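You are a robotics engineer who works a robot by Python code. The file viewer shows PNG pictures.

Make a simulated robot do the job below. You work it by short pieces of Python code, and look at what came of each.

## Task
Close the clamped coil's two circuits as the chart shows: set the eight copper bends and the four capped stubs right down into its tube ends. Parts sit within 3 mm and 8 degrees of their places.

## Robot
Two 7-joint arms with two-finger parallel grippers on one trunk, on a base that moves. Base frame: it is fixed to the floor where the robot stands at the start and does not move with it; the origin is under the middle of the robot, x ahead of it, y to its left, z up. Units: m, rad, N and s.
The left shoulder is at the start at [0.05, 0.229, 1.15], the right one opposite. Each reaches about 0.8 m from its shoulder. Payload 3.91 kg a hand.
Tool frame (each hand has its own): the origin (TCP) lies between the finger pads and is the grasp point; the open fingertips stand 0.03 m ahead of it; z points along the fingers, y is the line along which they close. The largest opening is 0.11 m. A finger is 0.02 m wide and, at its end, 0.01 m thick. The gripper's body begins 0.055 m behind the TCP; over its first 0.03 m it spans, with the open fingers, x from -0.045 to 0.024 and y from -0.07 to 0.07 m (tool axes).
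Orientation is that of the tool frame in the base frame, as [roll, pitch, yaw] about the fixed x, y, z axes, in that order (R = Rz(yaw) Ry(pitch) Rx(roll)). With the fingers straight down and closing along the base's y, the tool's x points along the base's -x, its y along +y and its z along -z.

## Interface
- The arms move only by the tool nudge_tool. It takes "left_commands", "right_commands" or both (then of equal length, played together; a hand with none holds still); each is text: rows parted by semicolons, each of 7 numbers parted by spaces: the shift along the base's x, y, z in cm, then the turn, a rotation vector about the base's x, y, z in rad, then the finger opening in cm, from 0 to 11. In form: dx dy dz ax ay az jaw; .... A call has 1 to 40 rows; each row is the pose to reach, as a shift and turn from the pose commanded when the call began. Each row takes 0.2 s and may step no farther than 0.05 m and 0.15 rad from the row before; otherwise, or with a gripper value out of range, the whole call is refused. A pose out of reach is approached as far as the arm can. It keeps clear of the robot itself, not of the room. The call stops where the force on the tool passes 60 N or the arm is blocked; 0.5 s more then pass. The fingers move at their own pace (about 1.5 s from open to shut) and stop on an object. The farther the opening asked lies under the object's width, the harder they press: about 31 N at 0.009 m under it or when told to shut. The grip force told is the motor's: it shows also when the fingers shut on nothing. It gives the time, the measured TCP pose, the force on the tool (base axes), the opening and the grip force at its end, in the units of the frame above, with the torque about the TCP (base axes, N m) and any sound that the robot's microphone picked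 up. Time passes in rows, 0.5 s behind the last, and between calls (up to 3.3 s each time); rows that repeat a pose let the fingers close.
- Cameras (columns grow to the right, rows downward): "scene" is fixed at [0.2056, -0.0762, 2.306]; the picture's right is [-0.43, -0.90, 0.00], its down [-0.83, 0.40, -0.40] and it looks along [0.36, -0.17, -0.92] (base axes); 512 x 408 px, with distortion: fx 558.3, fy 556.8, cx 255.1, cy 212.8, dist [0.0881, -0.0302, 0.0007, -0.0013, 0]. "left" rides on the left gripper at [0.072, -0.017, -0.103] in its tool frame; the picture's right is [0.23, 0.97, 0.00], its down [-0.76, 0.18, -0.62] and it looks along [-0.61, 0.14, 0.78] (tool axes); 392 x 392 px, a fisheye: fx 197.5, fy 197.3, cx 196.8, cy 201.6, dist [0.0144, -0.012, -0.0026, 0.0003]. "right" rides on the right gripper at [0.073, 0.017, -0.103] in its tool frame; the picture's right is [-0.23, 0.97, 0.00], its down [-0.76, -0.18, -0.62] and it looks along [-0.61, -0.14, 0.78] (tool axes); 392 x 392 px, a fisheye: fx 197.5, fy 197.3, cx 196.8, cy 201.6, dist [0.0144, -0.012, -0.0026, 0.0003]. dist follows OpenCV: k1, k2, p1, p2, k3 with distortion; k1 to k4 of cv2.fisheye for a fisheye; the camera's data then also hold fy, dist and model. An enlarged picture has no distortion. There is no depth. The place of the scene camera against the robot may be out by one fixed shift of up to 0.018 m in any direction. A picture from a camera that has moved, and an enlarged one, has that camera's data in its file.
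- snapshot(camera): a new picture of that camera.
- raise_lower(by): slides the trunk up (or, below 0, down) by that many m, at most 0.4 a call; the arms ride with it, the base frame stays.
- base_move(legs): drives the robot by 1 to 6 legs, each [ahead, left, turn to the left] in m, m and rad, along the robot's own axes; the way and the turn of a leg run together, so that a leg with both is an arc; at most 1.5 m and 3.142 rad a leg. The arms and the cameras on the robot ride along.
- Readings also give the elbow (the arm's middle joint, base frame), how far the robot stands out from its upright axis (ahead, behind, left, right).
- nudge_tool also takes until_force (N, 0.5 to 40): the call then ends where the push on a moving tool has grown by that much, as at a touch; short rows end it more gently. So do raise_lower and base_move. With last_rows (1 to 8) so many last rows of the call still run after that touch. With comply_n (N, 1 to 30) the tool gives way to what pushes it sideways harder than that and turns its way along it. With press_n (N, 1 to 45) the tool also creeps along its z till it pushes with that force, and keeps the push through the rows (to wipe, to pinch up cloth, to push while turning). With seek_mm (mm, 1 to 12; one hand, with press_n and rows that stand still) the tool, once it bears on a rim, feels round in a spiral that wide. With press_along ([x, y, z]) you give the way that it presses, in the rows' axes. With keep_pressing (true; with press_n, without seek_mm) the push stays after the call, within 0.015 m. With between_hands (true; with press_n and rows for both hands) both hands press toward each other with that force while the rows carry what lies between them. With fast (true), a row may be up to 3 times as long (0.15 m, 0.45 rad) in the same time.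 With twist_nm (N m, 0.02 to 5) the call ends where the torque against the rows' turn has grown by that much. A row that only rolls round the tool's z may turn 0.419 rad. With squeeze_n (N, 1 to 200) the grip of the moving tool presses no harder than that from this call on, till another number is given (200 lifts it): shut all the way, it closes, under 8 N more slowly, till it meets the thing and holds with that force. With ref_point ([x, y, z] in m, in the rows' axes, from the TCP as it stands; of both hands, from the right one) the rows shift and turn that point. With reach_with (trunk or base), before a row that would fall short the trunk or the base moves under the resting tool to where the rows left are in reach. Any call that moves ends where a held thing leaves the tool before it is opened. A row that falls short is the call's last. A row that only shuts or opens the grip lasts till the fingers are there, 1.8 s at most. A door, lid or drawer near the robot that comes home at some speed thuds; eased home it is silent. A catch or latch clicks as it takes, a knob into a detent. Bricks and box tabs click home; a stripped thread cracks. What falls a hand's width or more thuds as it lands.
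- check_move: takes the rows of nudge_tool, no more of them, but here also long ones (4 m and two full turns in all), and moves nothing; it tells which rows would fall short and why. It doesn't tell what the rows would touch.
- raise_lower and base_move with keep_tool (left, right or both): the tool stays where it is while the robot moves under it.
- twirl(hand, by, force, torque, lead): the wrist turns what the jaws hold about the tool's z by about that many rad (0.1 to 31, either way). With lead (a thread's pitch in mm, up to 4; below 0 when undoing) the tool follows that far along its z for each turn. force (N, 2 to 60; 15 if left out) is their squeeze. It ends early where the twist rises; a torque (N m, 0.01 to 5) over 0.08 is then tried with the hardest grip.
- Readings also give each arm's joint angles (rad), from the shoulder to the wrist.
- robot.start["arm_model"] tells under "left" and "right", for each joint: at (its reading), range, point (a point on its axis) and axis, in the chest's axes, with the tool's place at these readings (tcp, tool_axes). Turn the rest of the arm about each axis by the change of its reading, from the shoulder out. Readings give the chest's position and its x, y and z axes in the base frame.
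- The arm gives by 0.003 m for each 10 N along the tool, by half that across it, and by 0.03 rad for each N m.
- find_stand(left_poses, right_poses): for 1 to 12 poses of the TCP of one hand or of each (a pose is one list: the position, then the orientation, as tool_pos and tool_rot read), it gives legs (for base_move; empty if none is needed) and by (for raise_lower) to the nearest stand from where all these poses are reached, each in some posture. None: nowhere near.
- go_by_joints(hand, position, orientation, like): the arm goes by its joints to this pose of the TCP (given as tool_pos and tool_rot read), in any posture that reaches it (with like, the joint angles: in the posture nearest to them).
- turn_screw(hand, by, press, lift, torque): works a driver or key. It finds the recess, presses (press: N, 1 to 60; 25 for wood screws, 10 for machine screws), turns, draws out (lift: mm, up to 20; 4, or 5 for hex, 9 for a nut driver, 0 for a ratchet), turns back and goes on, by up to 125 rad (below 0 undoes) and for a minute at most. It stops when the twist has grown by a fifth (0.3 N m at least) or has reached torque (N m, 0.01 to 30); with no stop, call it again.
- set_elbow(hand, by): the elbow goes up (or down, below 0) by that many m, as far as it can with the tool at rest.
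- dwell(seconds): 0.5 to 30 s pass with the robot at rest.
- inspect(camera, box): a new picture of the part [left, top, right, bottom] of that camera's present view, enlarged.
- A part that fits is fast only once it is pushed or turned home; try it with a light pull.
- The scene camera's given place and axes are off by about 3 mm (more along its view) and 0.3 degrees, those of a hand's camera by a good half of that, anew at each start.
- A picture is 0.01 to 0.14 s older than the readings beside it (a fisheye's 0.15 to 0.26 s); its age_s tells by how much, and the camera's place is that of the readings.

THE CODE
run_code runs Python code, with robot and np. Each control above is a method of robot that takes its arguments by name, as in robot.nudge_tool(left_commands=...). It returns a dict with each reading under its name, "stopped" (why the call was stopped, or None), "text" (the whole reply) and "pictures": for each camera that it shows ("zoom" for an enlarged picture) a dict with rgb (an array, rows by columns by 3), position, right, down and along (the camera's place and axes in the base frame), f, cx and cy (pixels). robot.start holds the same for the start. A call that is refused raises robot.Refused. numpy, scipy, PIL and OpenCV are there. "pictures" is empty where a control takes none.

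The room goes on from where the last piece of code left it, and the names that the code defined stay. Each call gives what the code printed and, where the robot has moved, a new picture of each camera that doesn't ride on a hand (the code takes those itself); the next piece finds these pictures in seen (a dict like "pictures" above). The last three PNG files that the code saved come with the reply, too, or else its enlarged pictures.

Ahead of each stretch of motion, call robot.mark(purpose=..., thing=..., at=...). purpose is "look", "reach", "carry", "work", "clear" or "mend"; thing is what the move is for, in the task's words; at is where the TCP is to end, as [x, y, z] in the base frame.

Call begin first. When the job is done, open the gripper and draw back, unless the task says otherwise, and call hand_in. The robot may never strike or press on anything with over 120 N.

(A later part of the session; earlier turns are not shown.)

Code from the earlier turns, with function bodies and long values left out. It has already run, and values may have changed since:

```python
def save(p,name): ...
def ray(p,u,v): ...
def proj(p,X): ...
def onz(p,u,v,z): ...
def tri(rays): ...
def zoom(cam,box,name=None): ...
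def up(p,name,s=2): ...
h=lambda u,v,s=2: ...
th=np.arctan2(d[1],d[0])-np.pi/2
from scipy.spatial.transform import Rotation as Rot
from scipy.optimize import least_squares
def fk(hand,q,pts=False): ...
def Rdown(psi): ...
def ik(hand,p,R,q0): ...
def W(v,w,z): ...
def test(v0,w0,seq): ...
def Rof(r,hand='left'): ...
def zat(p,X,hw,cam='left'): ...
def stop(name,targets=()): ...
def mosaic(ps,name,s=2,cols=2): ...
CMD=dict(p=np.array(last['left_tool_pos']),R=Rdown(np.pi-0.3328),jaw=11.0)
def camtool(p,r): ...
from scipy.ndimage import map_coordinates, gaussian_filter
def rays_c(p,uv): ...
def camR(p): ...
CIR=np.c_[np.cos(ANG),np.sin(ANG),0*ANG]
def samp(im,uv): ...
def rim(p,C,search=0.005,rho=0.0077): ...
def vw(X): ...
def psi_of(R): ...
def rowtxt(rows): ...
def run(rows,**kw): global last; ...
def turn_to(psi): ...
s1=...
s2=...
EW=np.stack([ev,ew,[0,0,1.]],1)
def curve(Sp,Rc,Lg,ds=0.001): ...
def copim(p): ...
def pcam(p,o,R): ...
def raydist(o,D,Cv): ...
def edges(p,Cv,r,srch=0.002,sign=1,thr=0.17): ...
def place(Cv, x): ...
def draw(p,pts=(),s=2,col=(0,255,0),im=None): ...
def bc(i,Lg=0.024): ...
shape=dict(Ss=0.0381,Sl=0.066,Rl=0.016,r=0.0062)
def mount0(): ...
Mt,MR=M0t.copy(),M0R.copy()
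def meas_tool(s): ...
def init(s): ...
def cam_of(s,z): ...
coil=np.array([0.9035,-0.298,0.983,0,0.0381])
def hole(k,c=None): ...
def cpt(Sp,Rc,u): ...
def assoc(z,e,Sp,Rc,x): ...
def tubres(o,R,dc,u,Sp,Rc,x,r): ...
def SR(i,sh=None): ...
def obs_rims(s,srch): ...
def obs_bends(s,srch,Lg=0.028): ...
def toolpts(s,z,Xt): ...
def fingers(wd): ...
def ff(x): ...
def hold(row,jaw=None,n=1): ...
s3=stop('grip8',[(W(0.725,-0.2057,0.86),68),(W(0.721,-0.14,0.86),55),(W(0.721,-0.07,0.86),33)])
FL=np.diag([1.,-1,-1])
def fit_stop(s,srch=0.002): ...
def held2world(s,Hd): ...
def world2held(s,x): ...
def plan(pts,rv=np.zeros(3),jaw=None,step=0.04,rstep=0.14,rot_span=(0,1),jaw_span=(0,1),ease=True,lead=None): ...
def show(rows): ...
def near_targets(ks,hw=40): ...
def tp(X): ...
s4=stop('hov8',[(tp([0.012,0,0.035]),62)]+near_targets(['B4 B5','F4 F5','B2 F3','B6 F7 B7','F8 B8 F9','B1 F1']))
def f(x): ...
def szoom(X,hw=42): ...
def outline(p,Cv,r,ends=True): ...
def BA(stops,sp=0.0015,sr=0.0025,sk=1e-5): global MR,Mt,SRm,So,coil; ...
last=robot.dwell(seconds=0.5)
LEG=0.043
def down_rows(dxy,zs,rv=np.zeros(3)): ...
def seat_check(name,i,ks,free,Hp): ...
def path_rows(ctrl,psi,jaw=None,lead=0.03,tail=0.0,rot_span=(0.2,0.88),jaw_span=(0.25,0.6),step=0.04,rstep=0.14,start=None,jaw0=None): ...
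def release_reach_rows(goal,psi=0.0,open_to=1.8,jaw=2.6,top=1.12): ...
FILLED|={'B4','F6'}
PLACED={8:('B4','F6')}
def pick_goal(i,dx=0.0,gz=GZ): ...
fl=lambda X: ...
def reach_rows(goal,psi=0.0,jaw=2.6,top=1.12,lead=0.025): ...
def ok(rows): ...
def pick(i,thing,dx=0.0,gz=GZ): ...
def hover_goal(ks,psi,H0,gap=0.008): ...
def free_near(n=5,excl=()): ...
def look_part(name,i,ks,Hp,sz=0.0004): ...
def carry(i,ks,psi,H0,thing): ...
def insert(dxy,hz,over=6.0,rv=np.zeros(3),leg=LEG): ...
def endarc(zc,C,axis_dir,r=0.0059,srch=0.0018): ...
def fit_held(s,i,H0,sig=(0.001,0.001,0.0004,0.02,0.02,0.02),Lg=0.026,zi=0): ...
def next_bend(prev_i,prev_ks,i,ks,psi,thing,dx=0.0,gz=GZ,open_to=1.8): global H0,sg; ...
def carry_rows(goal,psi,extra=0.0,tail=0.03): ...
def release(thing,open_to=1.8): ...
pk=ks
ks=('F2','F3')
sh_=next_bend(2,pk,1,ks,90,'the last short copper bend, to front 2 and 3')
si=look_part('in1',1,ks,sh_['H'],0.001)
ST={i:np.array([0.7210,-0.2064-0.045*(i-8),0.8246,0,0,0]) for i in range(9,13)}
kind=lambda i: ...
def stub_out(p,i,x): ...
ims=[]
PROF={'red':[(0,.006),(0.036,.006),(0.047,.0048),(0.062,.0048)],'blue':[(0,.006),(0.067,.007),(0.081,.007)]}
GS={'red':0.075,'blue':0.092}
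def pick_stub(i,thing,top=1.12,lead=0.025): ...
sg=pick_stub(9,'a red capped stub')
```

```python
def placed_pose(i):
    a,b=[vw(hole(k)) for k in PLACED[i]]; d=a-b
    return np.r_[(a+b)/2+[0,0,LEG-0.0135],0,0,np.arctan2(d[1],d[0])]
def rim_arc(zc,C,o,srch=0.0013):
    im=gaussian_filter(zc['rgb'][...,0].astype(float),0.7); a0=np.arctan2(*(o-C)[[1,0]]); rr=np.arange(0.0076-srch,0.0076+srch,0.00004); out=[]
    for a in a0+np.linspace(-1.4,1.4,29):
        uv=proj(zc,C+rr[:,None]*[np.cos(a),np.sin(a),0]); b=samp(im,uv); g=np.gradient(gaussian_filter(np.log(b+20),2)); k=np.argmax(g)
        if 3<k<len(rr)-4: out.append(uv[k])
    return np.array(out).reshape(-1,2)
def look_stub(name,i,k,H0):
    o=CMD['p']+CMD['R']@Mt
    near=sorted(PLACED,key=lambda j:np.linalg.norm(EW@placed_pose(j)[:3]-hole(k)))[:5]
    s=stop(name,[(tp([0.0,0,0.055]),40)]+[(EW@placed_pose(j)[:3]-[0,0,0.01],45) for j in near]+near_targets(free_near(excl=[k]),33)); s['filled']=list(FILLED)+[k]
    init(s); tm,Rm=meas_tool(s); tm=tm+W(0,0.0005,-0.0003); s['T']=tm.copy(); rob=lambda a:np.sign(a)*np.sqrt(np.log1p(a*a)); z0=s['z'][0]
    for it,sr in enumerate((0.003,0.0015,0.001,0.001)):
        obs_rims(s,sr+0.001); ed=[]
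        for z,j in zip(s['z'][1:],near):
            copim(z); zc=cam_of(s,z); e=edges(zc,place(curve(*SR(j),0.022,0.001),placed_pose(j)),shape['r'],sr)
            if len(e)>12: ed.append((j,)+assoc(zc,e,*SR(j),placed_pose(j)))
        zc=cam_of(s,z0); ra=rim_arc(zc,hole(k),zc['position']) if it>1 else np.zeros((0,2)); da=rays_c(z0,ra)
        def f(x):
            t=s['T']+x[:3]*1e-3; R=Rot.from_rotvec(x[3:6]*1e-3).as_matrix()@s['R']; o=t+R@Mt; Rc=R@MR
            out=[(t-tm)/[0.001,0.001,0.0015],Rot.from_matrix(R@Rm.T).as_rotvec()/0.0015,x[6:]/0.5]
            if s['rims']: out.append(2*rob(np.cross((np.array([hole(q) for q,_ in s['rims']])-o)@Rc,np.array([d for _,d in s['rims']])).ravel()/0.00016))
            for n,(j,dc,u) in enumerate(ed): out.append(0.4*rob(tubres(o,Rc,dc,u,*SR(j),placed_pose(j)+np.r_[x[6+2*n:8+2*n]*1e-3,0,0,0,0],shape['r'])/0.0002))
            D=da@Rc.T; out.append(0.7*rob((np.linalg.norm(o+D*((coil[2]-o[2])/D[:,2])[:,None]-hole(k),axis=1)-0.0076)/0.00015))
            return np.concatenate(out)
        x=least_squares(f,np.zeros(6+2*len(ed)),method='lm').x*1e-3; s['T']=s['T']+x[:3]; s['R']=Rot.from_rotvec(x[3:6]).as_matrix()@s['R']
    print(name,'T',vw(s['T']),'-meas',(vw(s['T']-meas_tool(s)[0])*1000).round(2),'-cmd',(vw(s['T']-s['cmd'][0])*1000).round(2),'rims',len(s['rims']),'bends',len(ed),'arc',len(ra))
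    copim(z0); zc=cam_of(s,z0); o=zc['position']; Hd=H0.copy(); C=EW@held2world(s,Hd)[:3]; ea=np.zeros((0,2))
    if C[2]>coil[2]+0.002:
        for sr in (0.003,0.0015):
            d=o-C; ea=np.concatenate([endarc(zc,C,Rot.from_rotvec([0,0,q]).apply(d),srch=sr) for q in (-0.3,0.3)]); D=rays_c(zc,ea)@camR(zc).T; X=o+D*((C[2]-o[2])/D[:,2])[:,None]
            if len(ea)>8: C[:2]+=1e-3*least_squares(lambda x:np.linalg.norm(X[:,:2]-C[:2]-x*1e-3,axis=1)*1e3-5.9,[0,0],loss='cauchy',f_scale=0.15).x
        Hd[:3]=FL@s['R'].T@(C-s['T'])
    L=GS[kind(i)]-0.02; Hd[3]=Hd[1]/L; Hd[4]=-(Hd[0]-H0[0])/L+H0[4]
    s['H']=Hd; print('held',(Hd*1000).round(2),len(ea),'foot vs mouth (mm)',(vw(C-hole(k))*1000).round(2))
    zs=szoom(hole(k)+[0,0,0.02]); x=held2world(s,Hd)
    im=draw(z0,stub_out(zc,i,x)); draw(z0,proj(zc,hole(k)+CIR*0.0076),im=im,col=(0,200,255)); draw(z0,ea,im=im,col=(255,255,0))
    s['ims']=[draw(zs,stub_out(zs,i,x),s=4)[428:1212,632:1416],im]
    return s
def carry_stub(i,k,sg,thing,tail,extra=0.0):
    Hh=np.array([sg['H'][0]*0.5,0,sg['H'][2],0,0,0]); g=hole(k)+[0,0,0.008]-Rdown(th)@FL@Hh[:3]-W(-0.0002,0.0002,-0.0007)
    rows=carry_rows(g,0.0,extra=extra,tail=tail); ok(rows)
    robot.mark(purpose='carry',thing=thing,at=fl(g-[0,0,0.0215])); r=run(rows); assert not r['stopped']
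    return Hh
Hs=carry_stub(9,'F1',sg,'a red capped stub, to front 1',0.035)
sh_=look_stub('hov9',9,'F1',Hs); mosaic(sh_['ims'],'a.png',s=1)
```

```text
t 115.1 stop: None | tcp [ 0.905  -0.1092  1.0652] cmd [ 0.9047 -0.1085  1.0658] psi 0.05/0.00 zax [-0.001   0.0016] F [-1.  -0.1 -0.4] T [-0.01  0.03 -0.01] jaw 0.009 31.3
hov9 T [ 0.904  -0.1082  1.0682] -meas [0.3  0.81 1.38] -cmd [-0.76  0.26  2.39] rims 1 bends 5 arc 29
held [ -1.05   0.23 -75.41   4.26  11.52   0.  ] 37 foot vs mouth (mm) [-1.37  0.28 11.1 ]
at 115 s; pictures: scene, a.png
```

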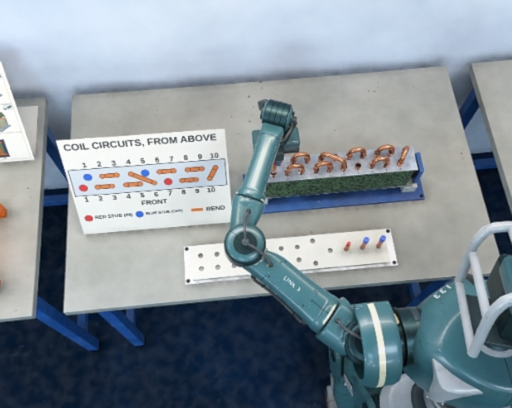

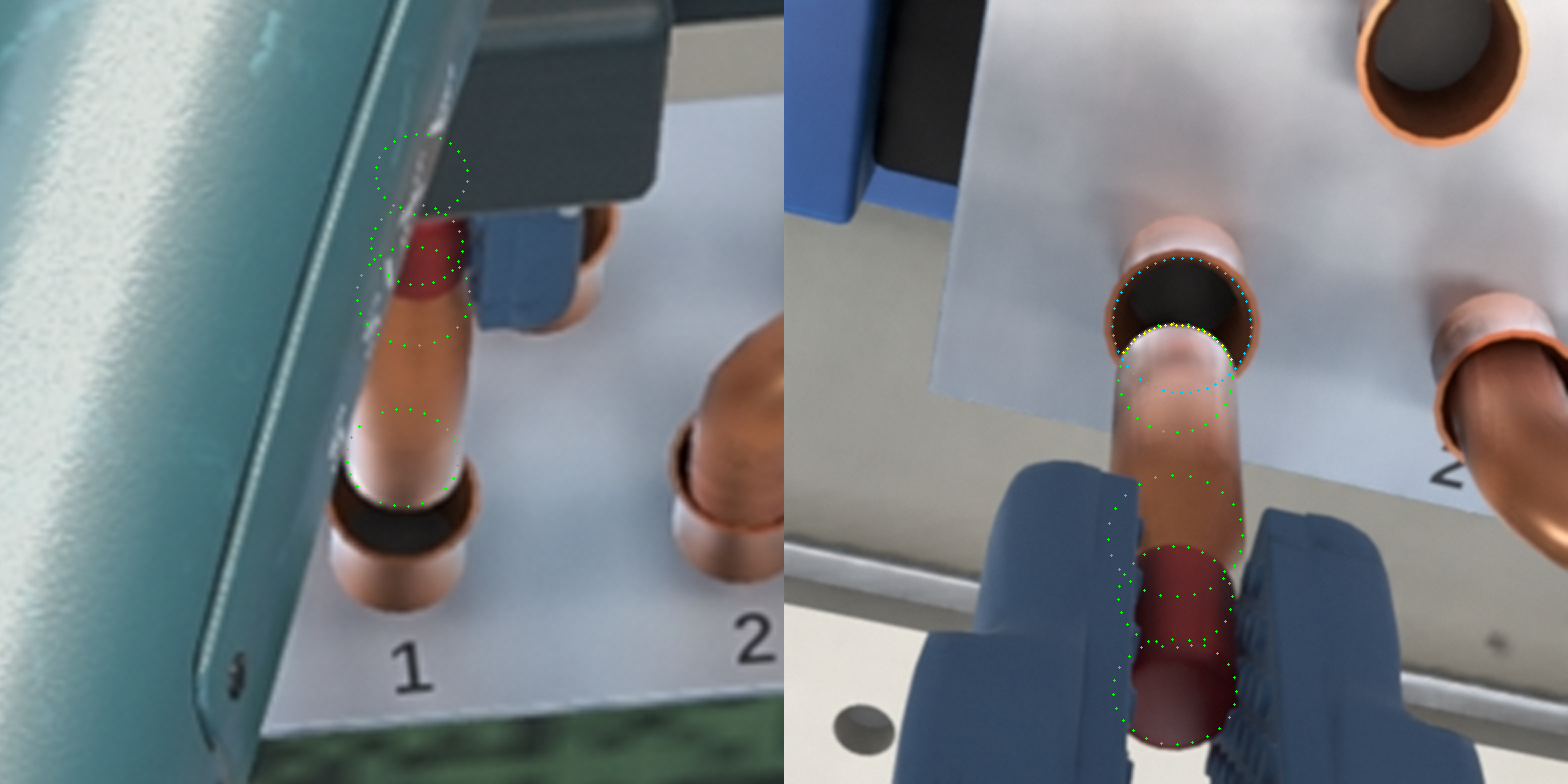

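```python
r=insert((0.0007,-0.0002),-0.0745,over=6.0,leg=0)
si=look_stub('in9',9,'F1',sh_['H']); mosaic(si['ims'],'a.png',s=1)
```

```text
t 117.6 stop: None | tcp [ 0.9057 -0.11    1.0426] cmd [ 0.9054 -0.1087  1.0374] psi 0.11/0.00 zax [0.003  0.0026] F [-0.7  1.6 11.4] T [0.1  0.05 0.03] jaw 0.009 31.0
in9 T [ 0.9048 -0.1089  1.0422] -meas [-0.29  0.58 -0.84] -cmd [-0.67 -0.26  4.78] rims 1 bends 5 arc 29
held [ -1.05   0.23 -75.41   4.26  11.52   0.  ] 0 foot vs mouth (mm) [ -0.26  -0.33 -14.92]
at 118 s; pictures: scene, a.png
```

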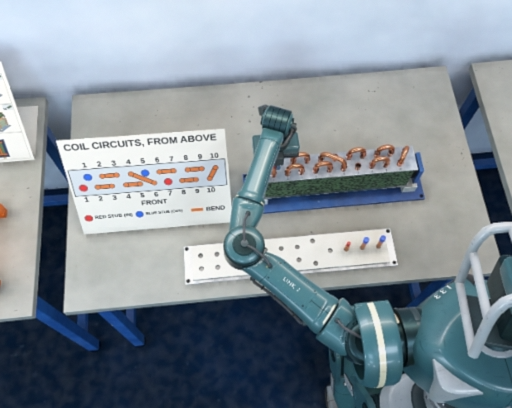

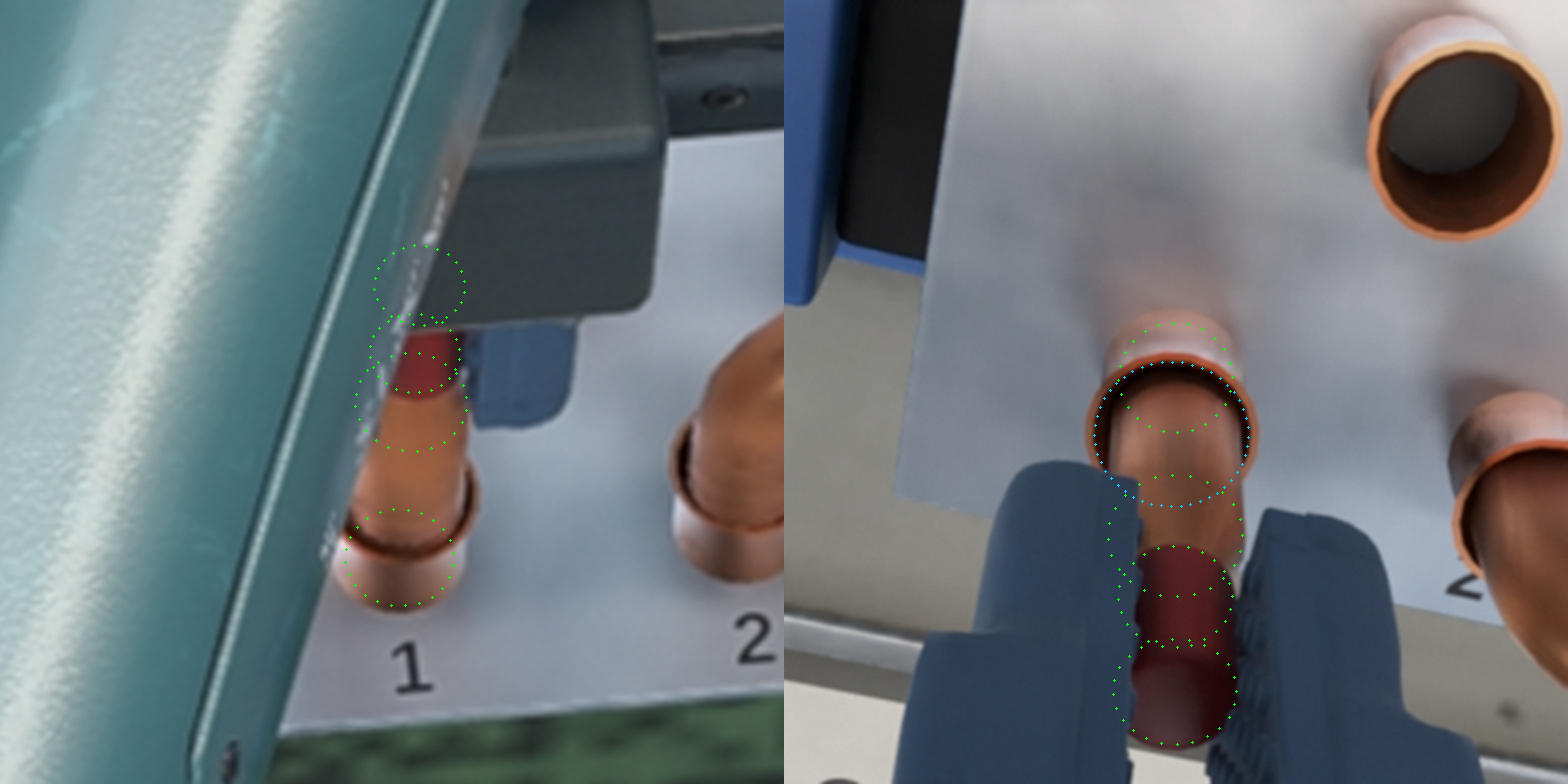

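```python
FILLED.add('F1'); release('the seated red stub',1.8)
sg=pick_stub(10,'the second red capped stub',top=1.125,lead=0.028); assert 0.008<last['left_gripper_width']<0.0105
Hs=carry_stub(10,'F7',sg,'the second red capped stub, to front 7',0.04)
Hs[2]+=0.001
sh_=look_stub('hov10',10,'F7',Hs); mosaic(sh_['ims'],'b.png',s=1)
```

```text
t 118.4 stop: None | tcp [ 0.9062 -0.1104  1.0416] cmd [ 0.9052 -0.1082  1.0416] psi 0.11/0.00 zax [0.002  0.0026] F [ 0.8  0.6 -0.2] T [-0.01  0.05 -0.01] jaw 0.018 0.0
t 121.7 stop: None | tcp [ 0.7221 -0.2963  0.8985] cmd [ 0.7214 -0.2964  0.9001] psi -0.01/0.00 zax [0.002  0.0026] F [ 0.2 -0.  -0.3] T [-0.01  0.03  0.  ] jaw 0.0241 0.1
t 122.5 stop: None | tcp [ 0.722  -0.2963  0.9007] cmd [ 0.7214 -0.2964  0.9001] psi -0.01/0.00 zax [0.002  0.0026] F [-1.   0.4 -0.5] T [-0.01 -0.01 -0.03] jaw 0.0087 31.1
T [ 0.7214 -0.297   0.9001]
[ -0.49   0.46 -75.46  -1.85   1.4   -0.  ]
t 125.8 stop: None | tcp [ 0.9061 -0.3377  1.064 ] cmd [ 0.9046 -0.3365  1.0659] psi -0.01/0.00 zax [0.002  0.0026] F [ 0.2  0.2 -0.2] T [ 0.03 -0.02 -0.01] jaw 0.0087 30.9
hov10 T [ 0.905  -0.3362  1.0668] -meas [0.08 1.03 1.84] -cmd [0.4  0.33 0.94] rims 2 bends 5 arc 29
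held [ -0.56   0.36 -74.46   6.57   5.65   0.  ] 38 foot vs mouth (mm) [ 0.42  0.7  10.64]
at 126 s; pictures: scene, a.png, b.png
```

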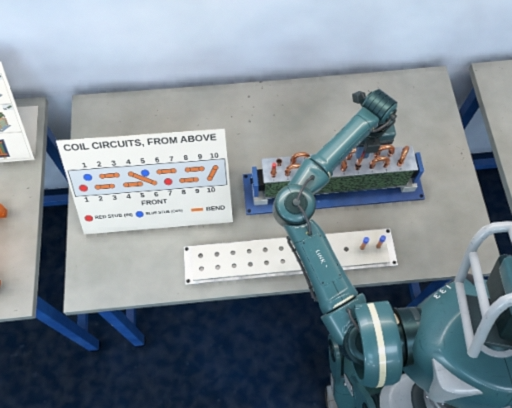

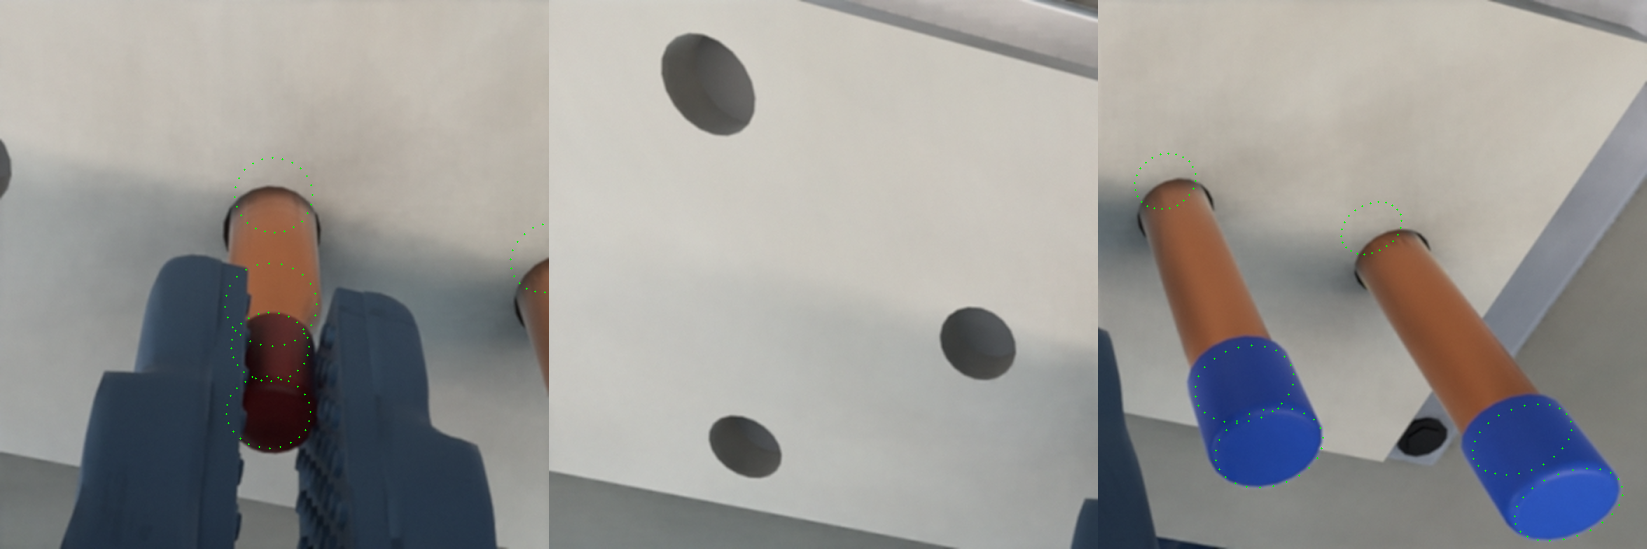

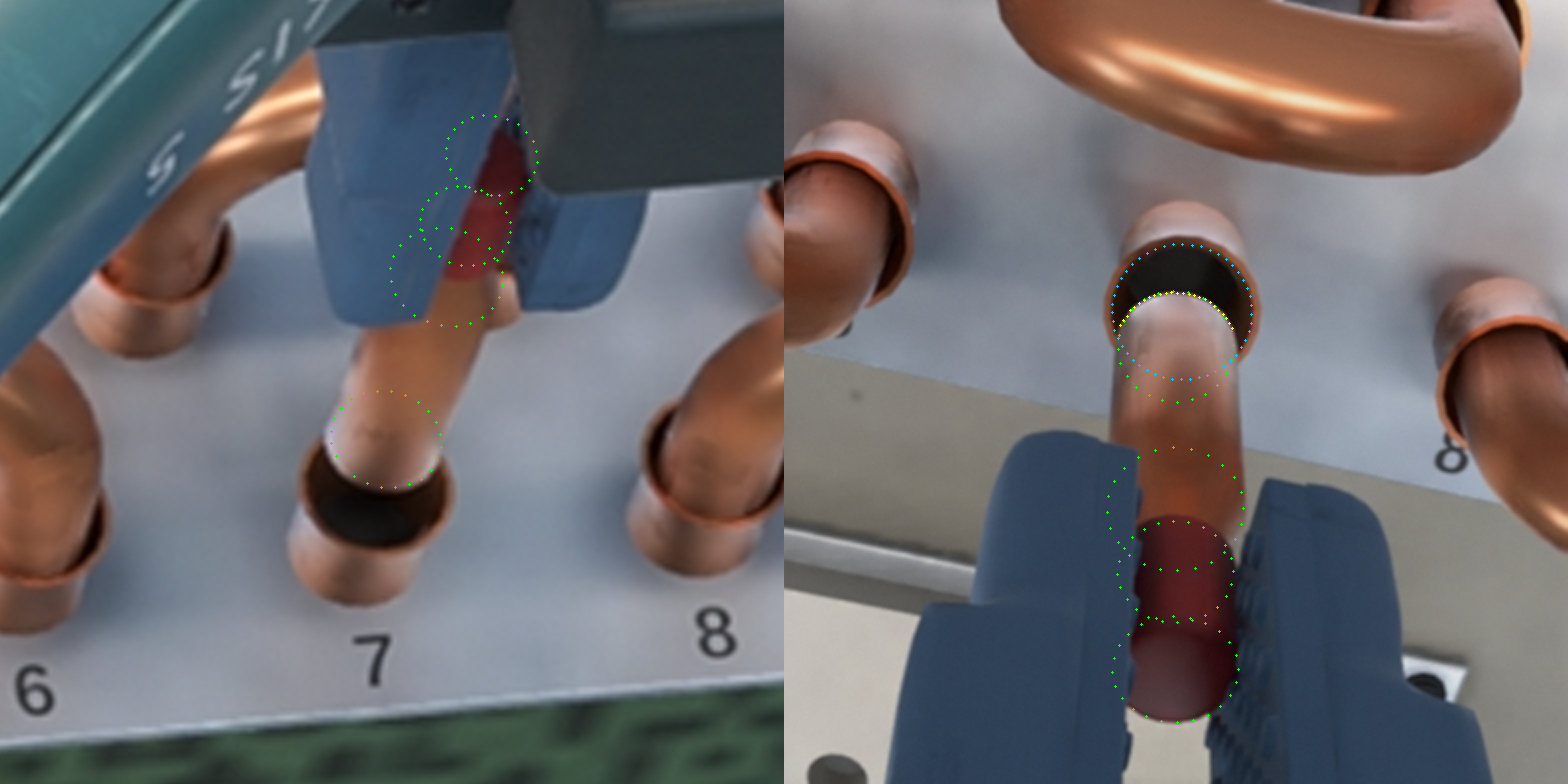

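```python
r=insert((-0.0005,-0.0005),-0.0745,over=6.0,leg=0)
si=look_stub('in10',10,'F7',sh_['H']); mosaic(si['ims'],'a.png',s=1)
```

```text
t 128.3 stop: None | tcp [ 0.905  -0.3386  1.0434] cmd [ 0.9041 -0.337   1.0374] psi 0.05/0.00 zax [0.007  0.0046] F [ 0.9  1.2 10.7] T [0.1  0.02 0.  ] jaw 0.0087 31.2
in10 T [ 0.9039 -0.337   1.0414] -meas [-0.2   0.89 -1.97] -cmd [-0.14  0.06  4.01] rims 2 bends 5 arc 29
held [ -0.56   0.36 -74.46   6.57   5.65   0.  ] 0 foot vs mouth (mm) [ -0.25  -0.05 -14.76]
at 128 s; pictures: scene, a.png
```

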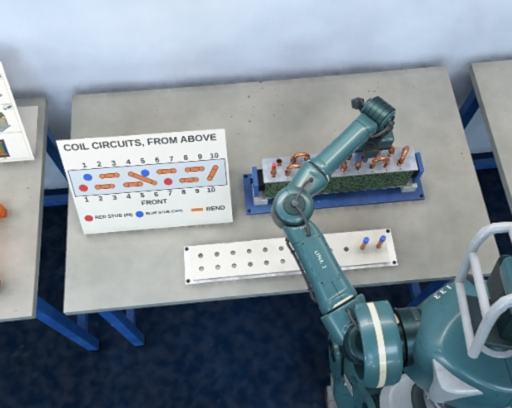

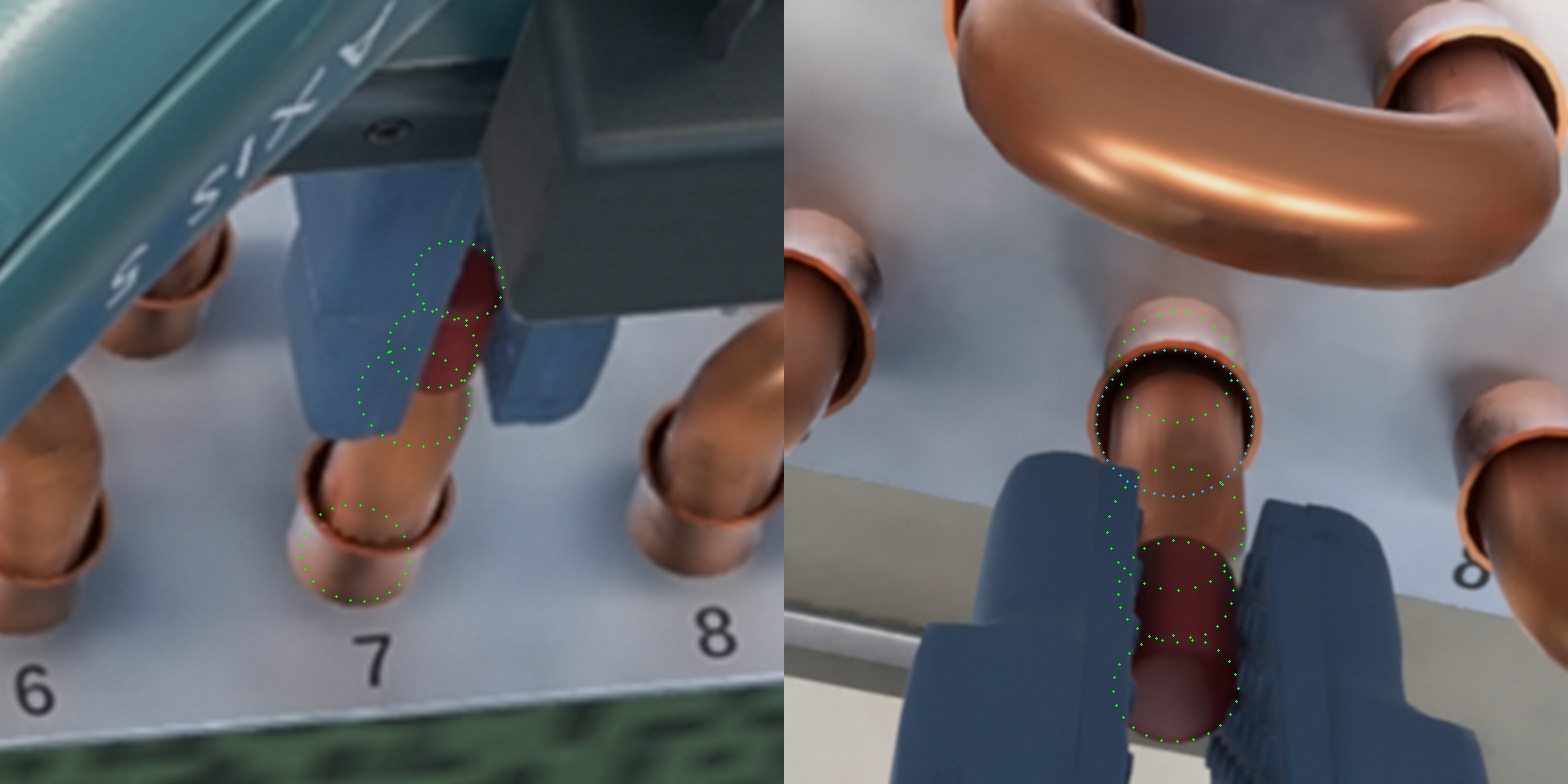

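```python
def carry_stub(i,k,sg,thing,tail,extra=0.0):
    Hh=np.array([sg['H'][0]*0.5,0,sg['H'][2]+0.001,0,0,0]); g=hole(k)+[0,0,0.008]-Rdown(th)@FL@Hh[:3]-W(-0.0002,0.0005,-0.0007)
    rows=carry_rows(g,0.0,extra=extra,tail=tail); ok(rows)
    Q=np.array([vw(CMD['p']+q[:3]/100)+[0,0,Hh[2]] for q in rows]); Q=np.concatenate([np.linspace(a,b,10) for a,b in zip(Q[:-1],Q[1:])])
    m=(Q[:,0]>0.87)&(np.linalg.norm(Q[:,:2]-vw(g)[:2],axis=1)>0.004); print('lowest foot over coil',Q[m,2].min()); assert Q[m,2].min()>1.04
    robot.mark(purpose='carry',thing=thing,at=fl(g-[0,0,0.0215])); r=run(rows); assert not r['stopped']
    return Hh
PROF['blue']=[(0,.006),(0.064,.007),(0.080,.007)]
FILLED.add('F7'); release('the seated red stub',1.8)
sg=pick_stub(11,'a blue capped stub',top=1.125,lead=0.028); assert 0.012<last['left_gripper_width']<0.015
Hs=carry_stub(11,'B1',sg,'a blue capped stub, to back 1',0.055,extra=0.015)
sh_=look_stub('hov11',11,'B1',Hs); mosaic(sh_['ims'],'b.png',s=1)
```

```text
t 129.1 stop: None | tcp [ 0.9033 -0.3374  1.0419] cmd [ 0.9043 -0.3367  1.0424] psi 0.11/0.00 zax [-0.004   0.0036] F [-0.1  0.2  0.5] T [ 0.02 -0.   -0.02] jaw 0.0179 0.0
t 132.0 stop: None | tcp [ 0.722  -0.3416  0.9161] cmd [ 0.7214 -0.3414  0.9171] psi -0.01/0.00 zax [-0.001  -0.0036] F [-0.6 -0.3  0.7] T [-0.01  0.02  0.02] jaw 0.0284 0.0
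t 132.8 stop: None | tcp [ 0.722  -0.3416  0.9161] cmd [ 0.7214 -0.3414  0.9171] psi -0.01/0.00 zax [-0.001  -0.0036] F [0.4 0.4 0. ] T [-0.01 -0.01  0.02] jaw 0.0137 31.5
T [ 0.7221 -0.3421  0.9152]
[ -1.01   0.99 -90.57   3.21  -1.15   0.16]
lowest foot over coil 1.0528335119176506
t 136.7 stop: None | tcp [ 0.9374 -0.1271  1.0807] cmd [ 0.9377 -0.1278  1.08  ] psi -0.01/0.00 zax [-0.001  -0.0036] F [-0.4  0.4 -0.5] T [ 0.   -0.01 -0.01] jaw 0.0137 31.6
hov11 T [ 0.9368 -0.1266  1.0815] -meas [0.19 0.6  1.15] -cmd [-0.9   1.18  1.55] rims 4 bends 5 arc 29
held [ -0.32   0.68 -89.56   9.38  -2.52   0.  ] 37 foot vs mouth (mm) [-0.73  1.05 10.26]
at 137 s; pictures: scene, a.png, b.png
```

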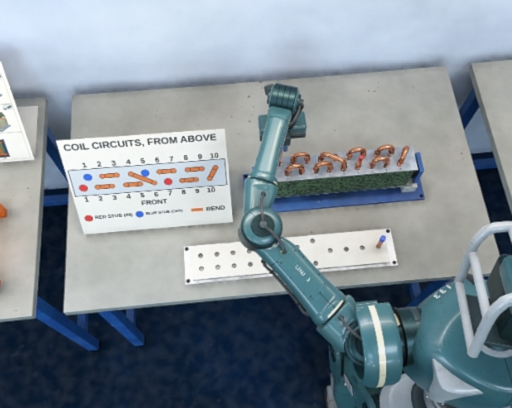

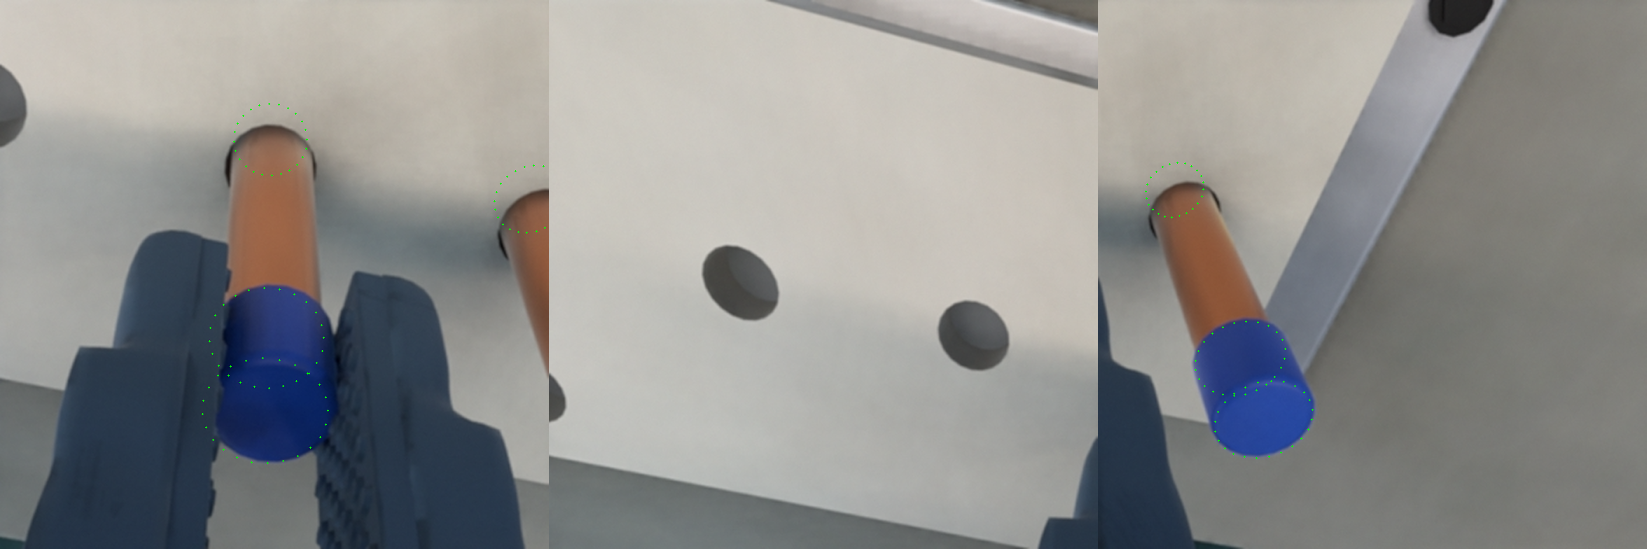

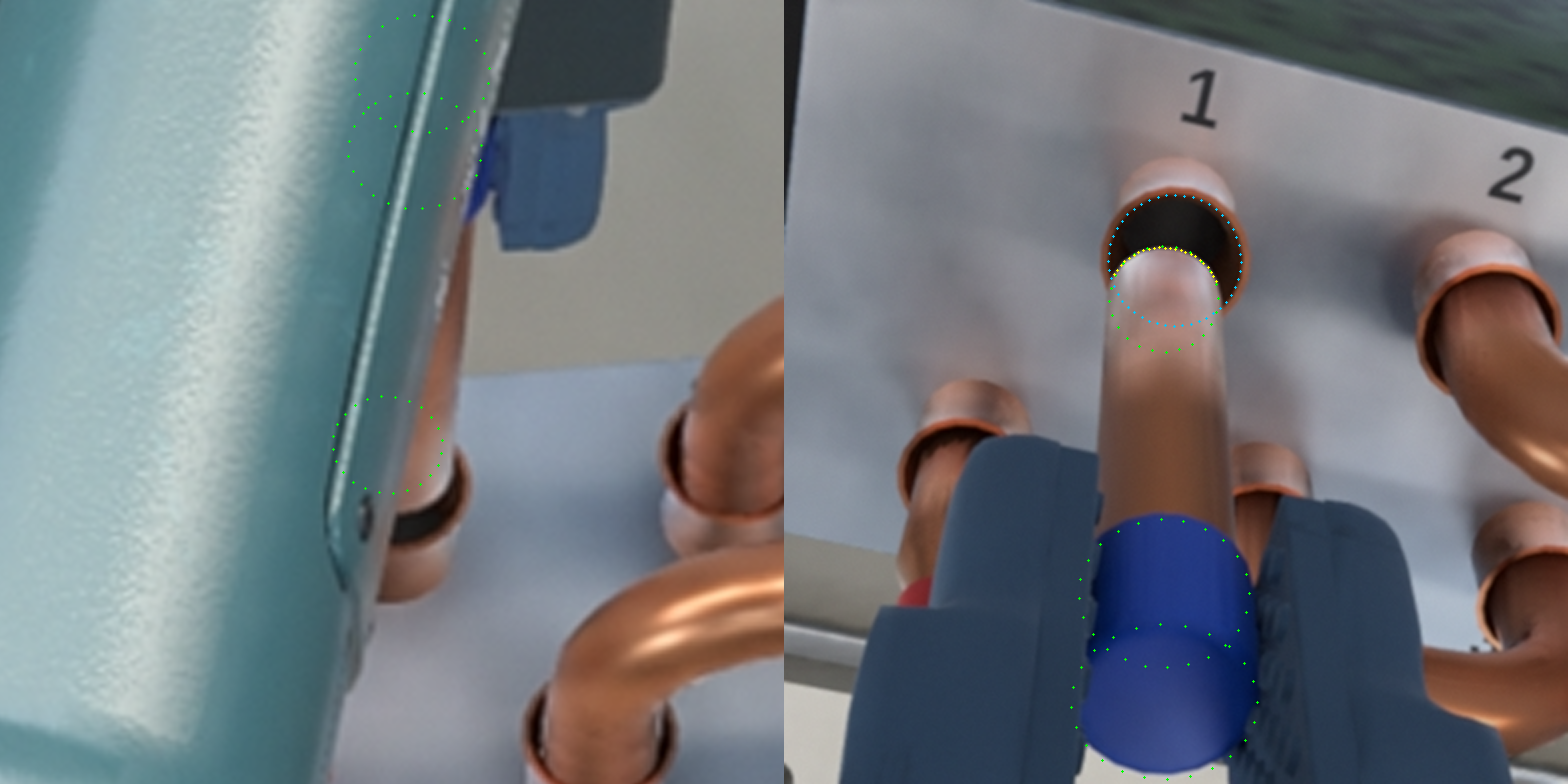

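```python
r=insert((0.0011,-0.0003),-0.0900,over=6.0,leg=0)
si=look_stub('in11',11,'B1',sh_['H']); mosaic(si['ims'],'a.png',s=1)
```

```text
t 139.1 stop: None | tcp [ 0.9392 -0.1287  1.0575] cmd [ 0.9388 -0.1281  1.0529] psi 0.17/0.00 zax [0.004  0.0006] F [-0.7  1.7  9.2] T [0.16 0.   0.04] jaw 0.0137 31.4
in11 T [ 0.9381 -0.1278  1.0582] -meas [-0.22  0.47 -0.1 ] -cmd [-0.71  0.27  5.29] rims 3 bends 5 arc 29
held [ -0.32   0.68 -89.56   9.38  -2.52   0.  ] 0 foot vs mouth (mm) [  1.04   0.06 -13.08]
at 139 s; pictures: scene, a.png
```

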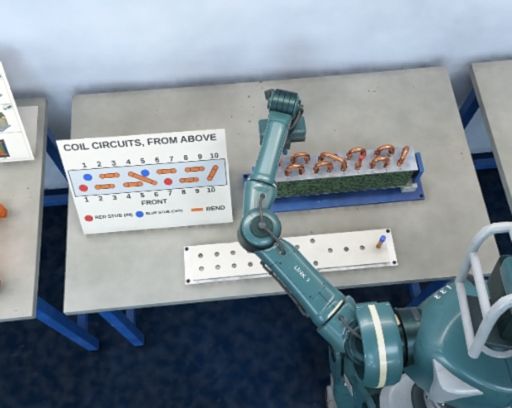

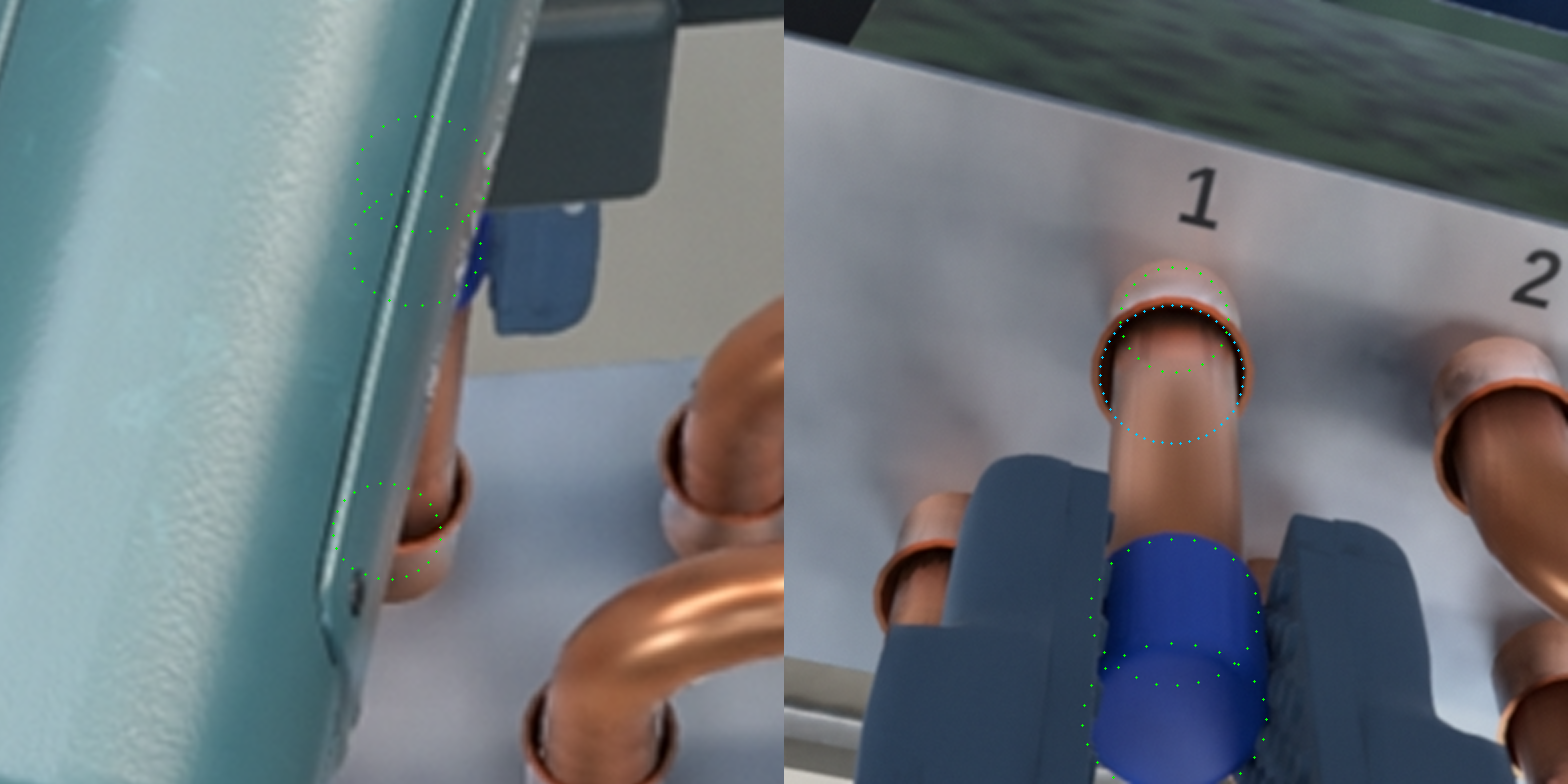

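```python
FILLED.add('B1'); release('the seated blue stub',2.2)
sg=pick_stub(12,'the second blue capped stub',top=1.145,lead=0.028); assert 0.012<last['left_gripper_width']<0.015
Hs=carry_stub(12,'B5',sg,'the second blue capped stub, to back 5',0.055,extra=0.015)
sh_=look_stub('hov12',12,'B5',Hs); mosaic(sh_['ims'],'b.png',s=1)
```

```text
t 139.9 stop: None | tcp [ 0.9387 -0.127   1.0557] cmd [ 0.9386 -0.1276  1.0565] psi 0.05/0.00 zax [0.004  0.0006] F [0.9 0.1 0.3] T [-0.01  0.01 -0.01] jaw 0.0216 0.0
t 143.6 stop: None | tcp [ 0.7207 -0.3865  0.916 ] cmd [ 0.7214 -0.3864  0.9171] psi 0.17/0.00 zax [0.003  0.0006] F [ 0.7 -0.9  0.6] T [-0.    0.03 -0.04] jaw 0.0276 0.0
t 144.4 stop: None | tcp [ 0.7207 -0.3865  0.916 ] cmd [ 0.7214 -0.3864  0.9171] psi 0.17/0.00 zax [0.003  0.0006] F [ 0.4 -0.   0.1] T [-0.02  0.02  0.02] jaw 0.0135 31.1
T [ 0.7206 -0.387   0.9157]
[  0.24   0.6  -91.09  -0.11   1.68  -2.36]
lowest foot over coil 1.055532962377064
t 147.9 stop: None | tcp [ 0.9385 -0.2807  1.0791] cmd [ 0.9371 -0.2798  1.0805] psi 0.17/0.00 zax [0.003  0.0006] F [ 0.1 -1.  -0.1] T [ 0.   -0.01  0.01] jaw 0.0135 30.8
hov12 T [ 0.9374 -0.2797  1.0809] -meas [ 0.31 -0.06  1.26] -cmd [0.3  0.1  0.35] rims 0 bends 5 arc 29
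held [  0.28   0.14 -90.09   1.95  -2.31   0.  ] 38 foot vs mouth (mm) [ 0.79 -0.17  9.05]
at 148 s; pictures: scene, a.png, b.png
```

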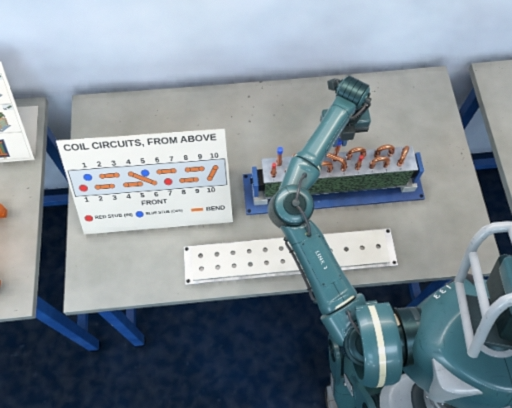

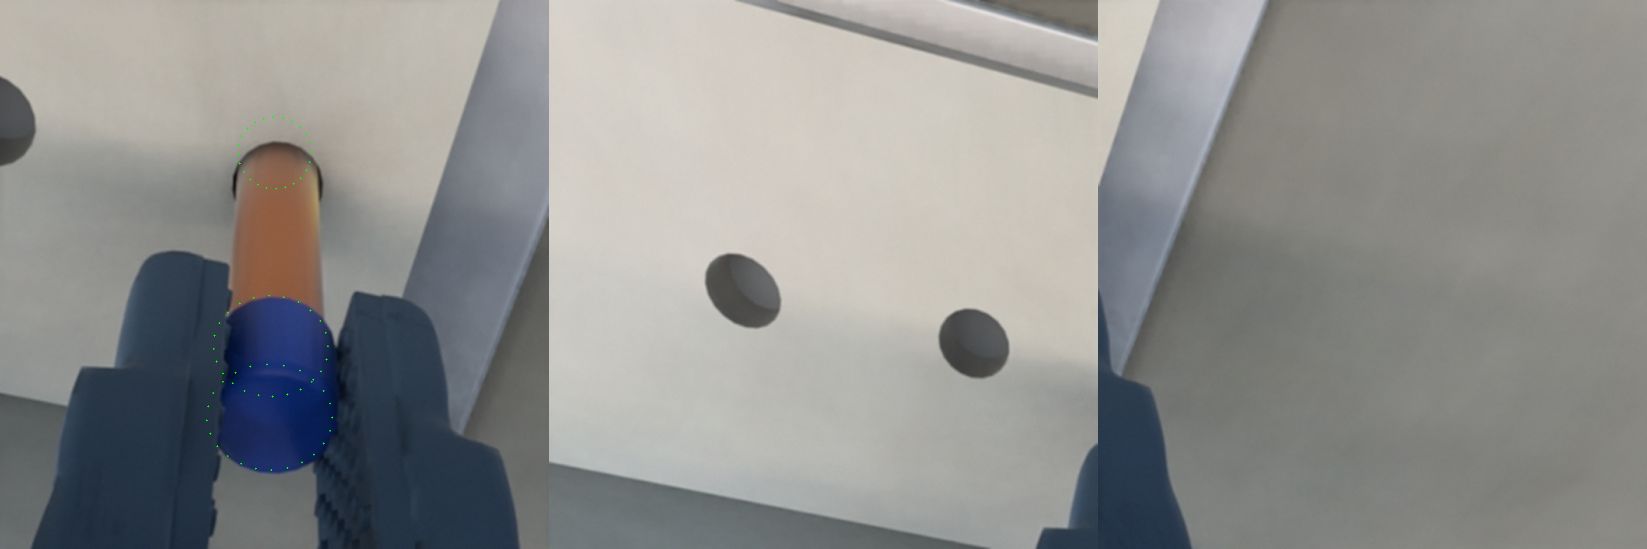

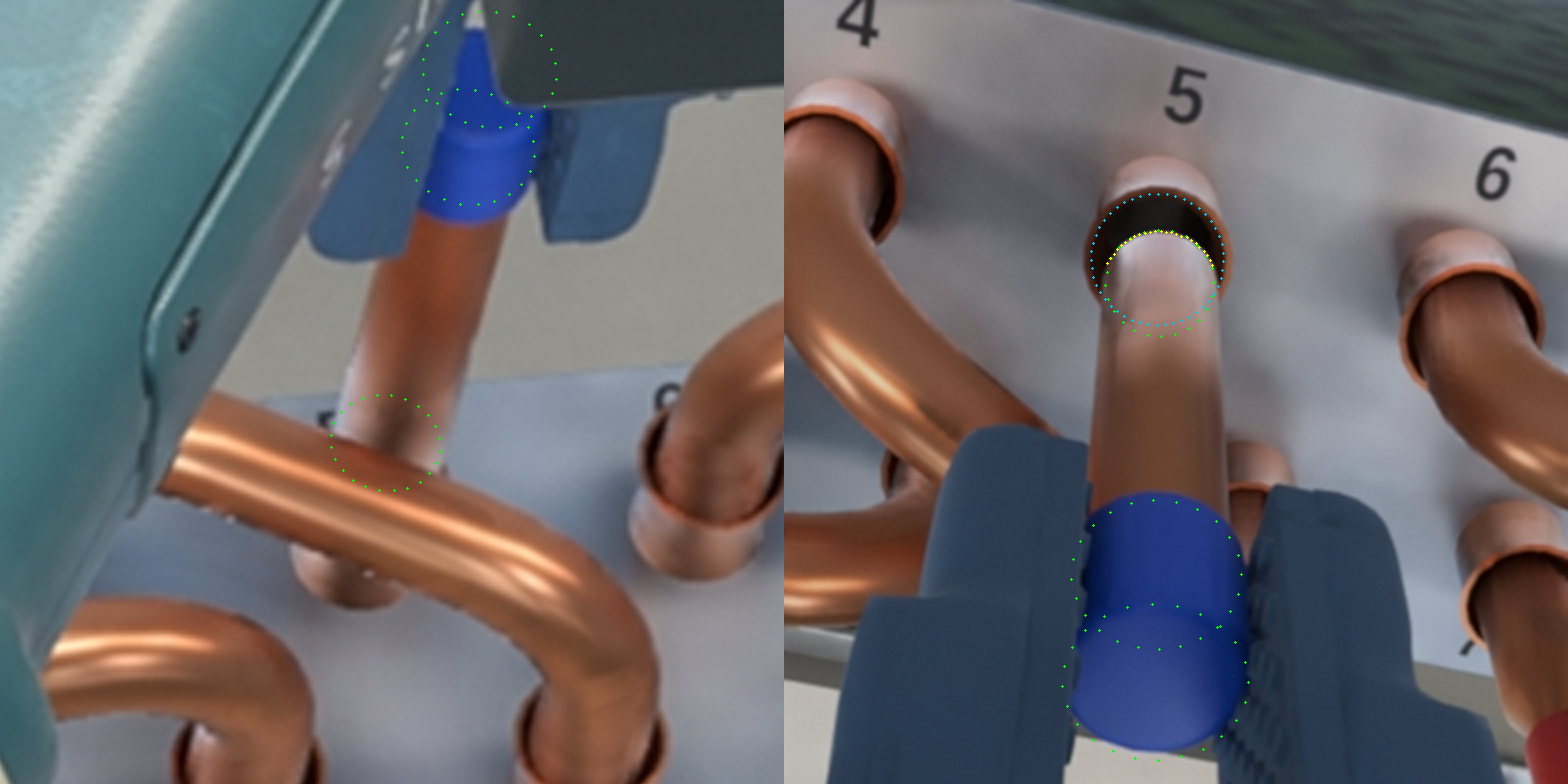

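```python
r=insert((-0.0003,0.0006),-0.0902,over=6.0,leg=0)
si=look_stub('in12',12,'B5',sh_['H']); mosaic(si['ims'],'a.png',s=1)
```

```text
t 150.5 stop: None | tcp [ 0.938  -0.2799  1.0583] cmd [ 0.9368 -0.2792  1.0531] psi 0.17/0.00 zax [0.006  0.0006] F [-1.8  1.2 12.2] T [ 0.1   0.07 -0.04] jaw 0.0135 30.9
in12 T [ 0.9369 -0.2791  1.0586] -meas [ 0.06  0.47 -0.62] -cmd [0.09 0.18 5.46] rims 0 bends 5 arc 29
held [  0.28   0.14 -90.09   1.95  -2.31   0.  ] 0 foot vs mouth (mm) [  0.57   0.42 -13.22]
at 150 s; pictures: scene, a.png
```

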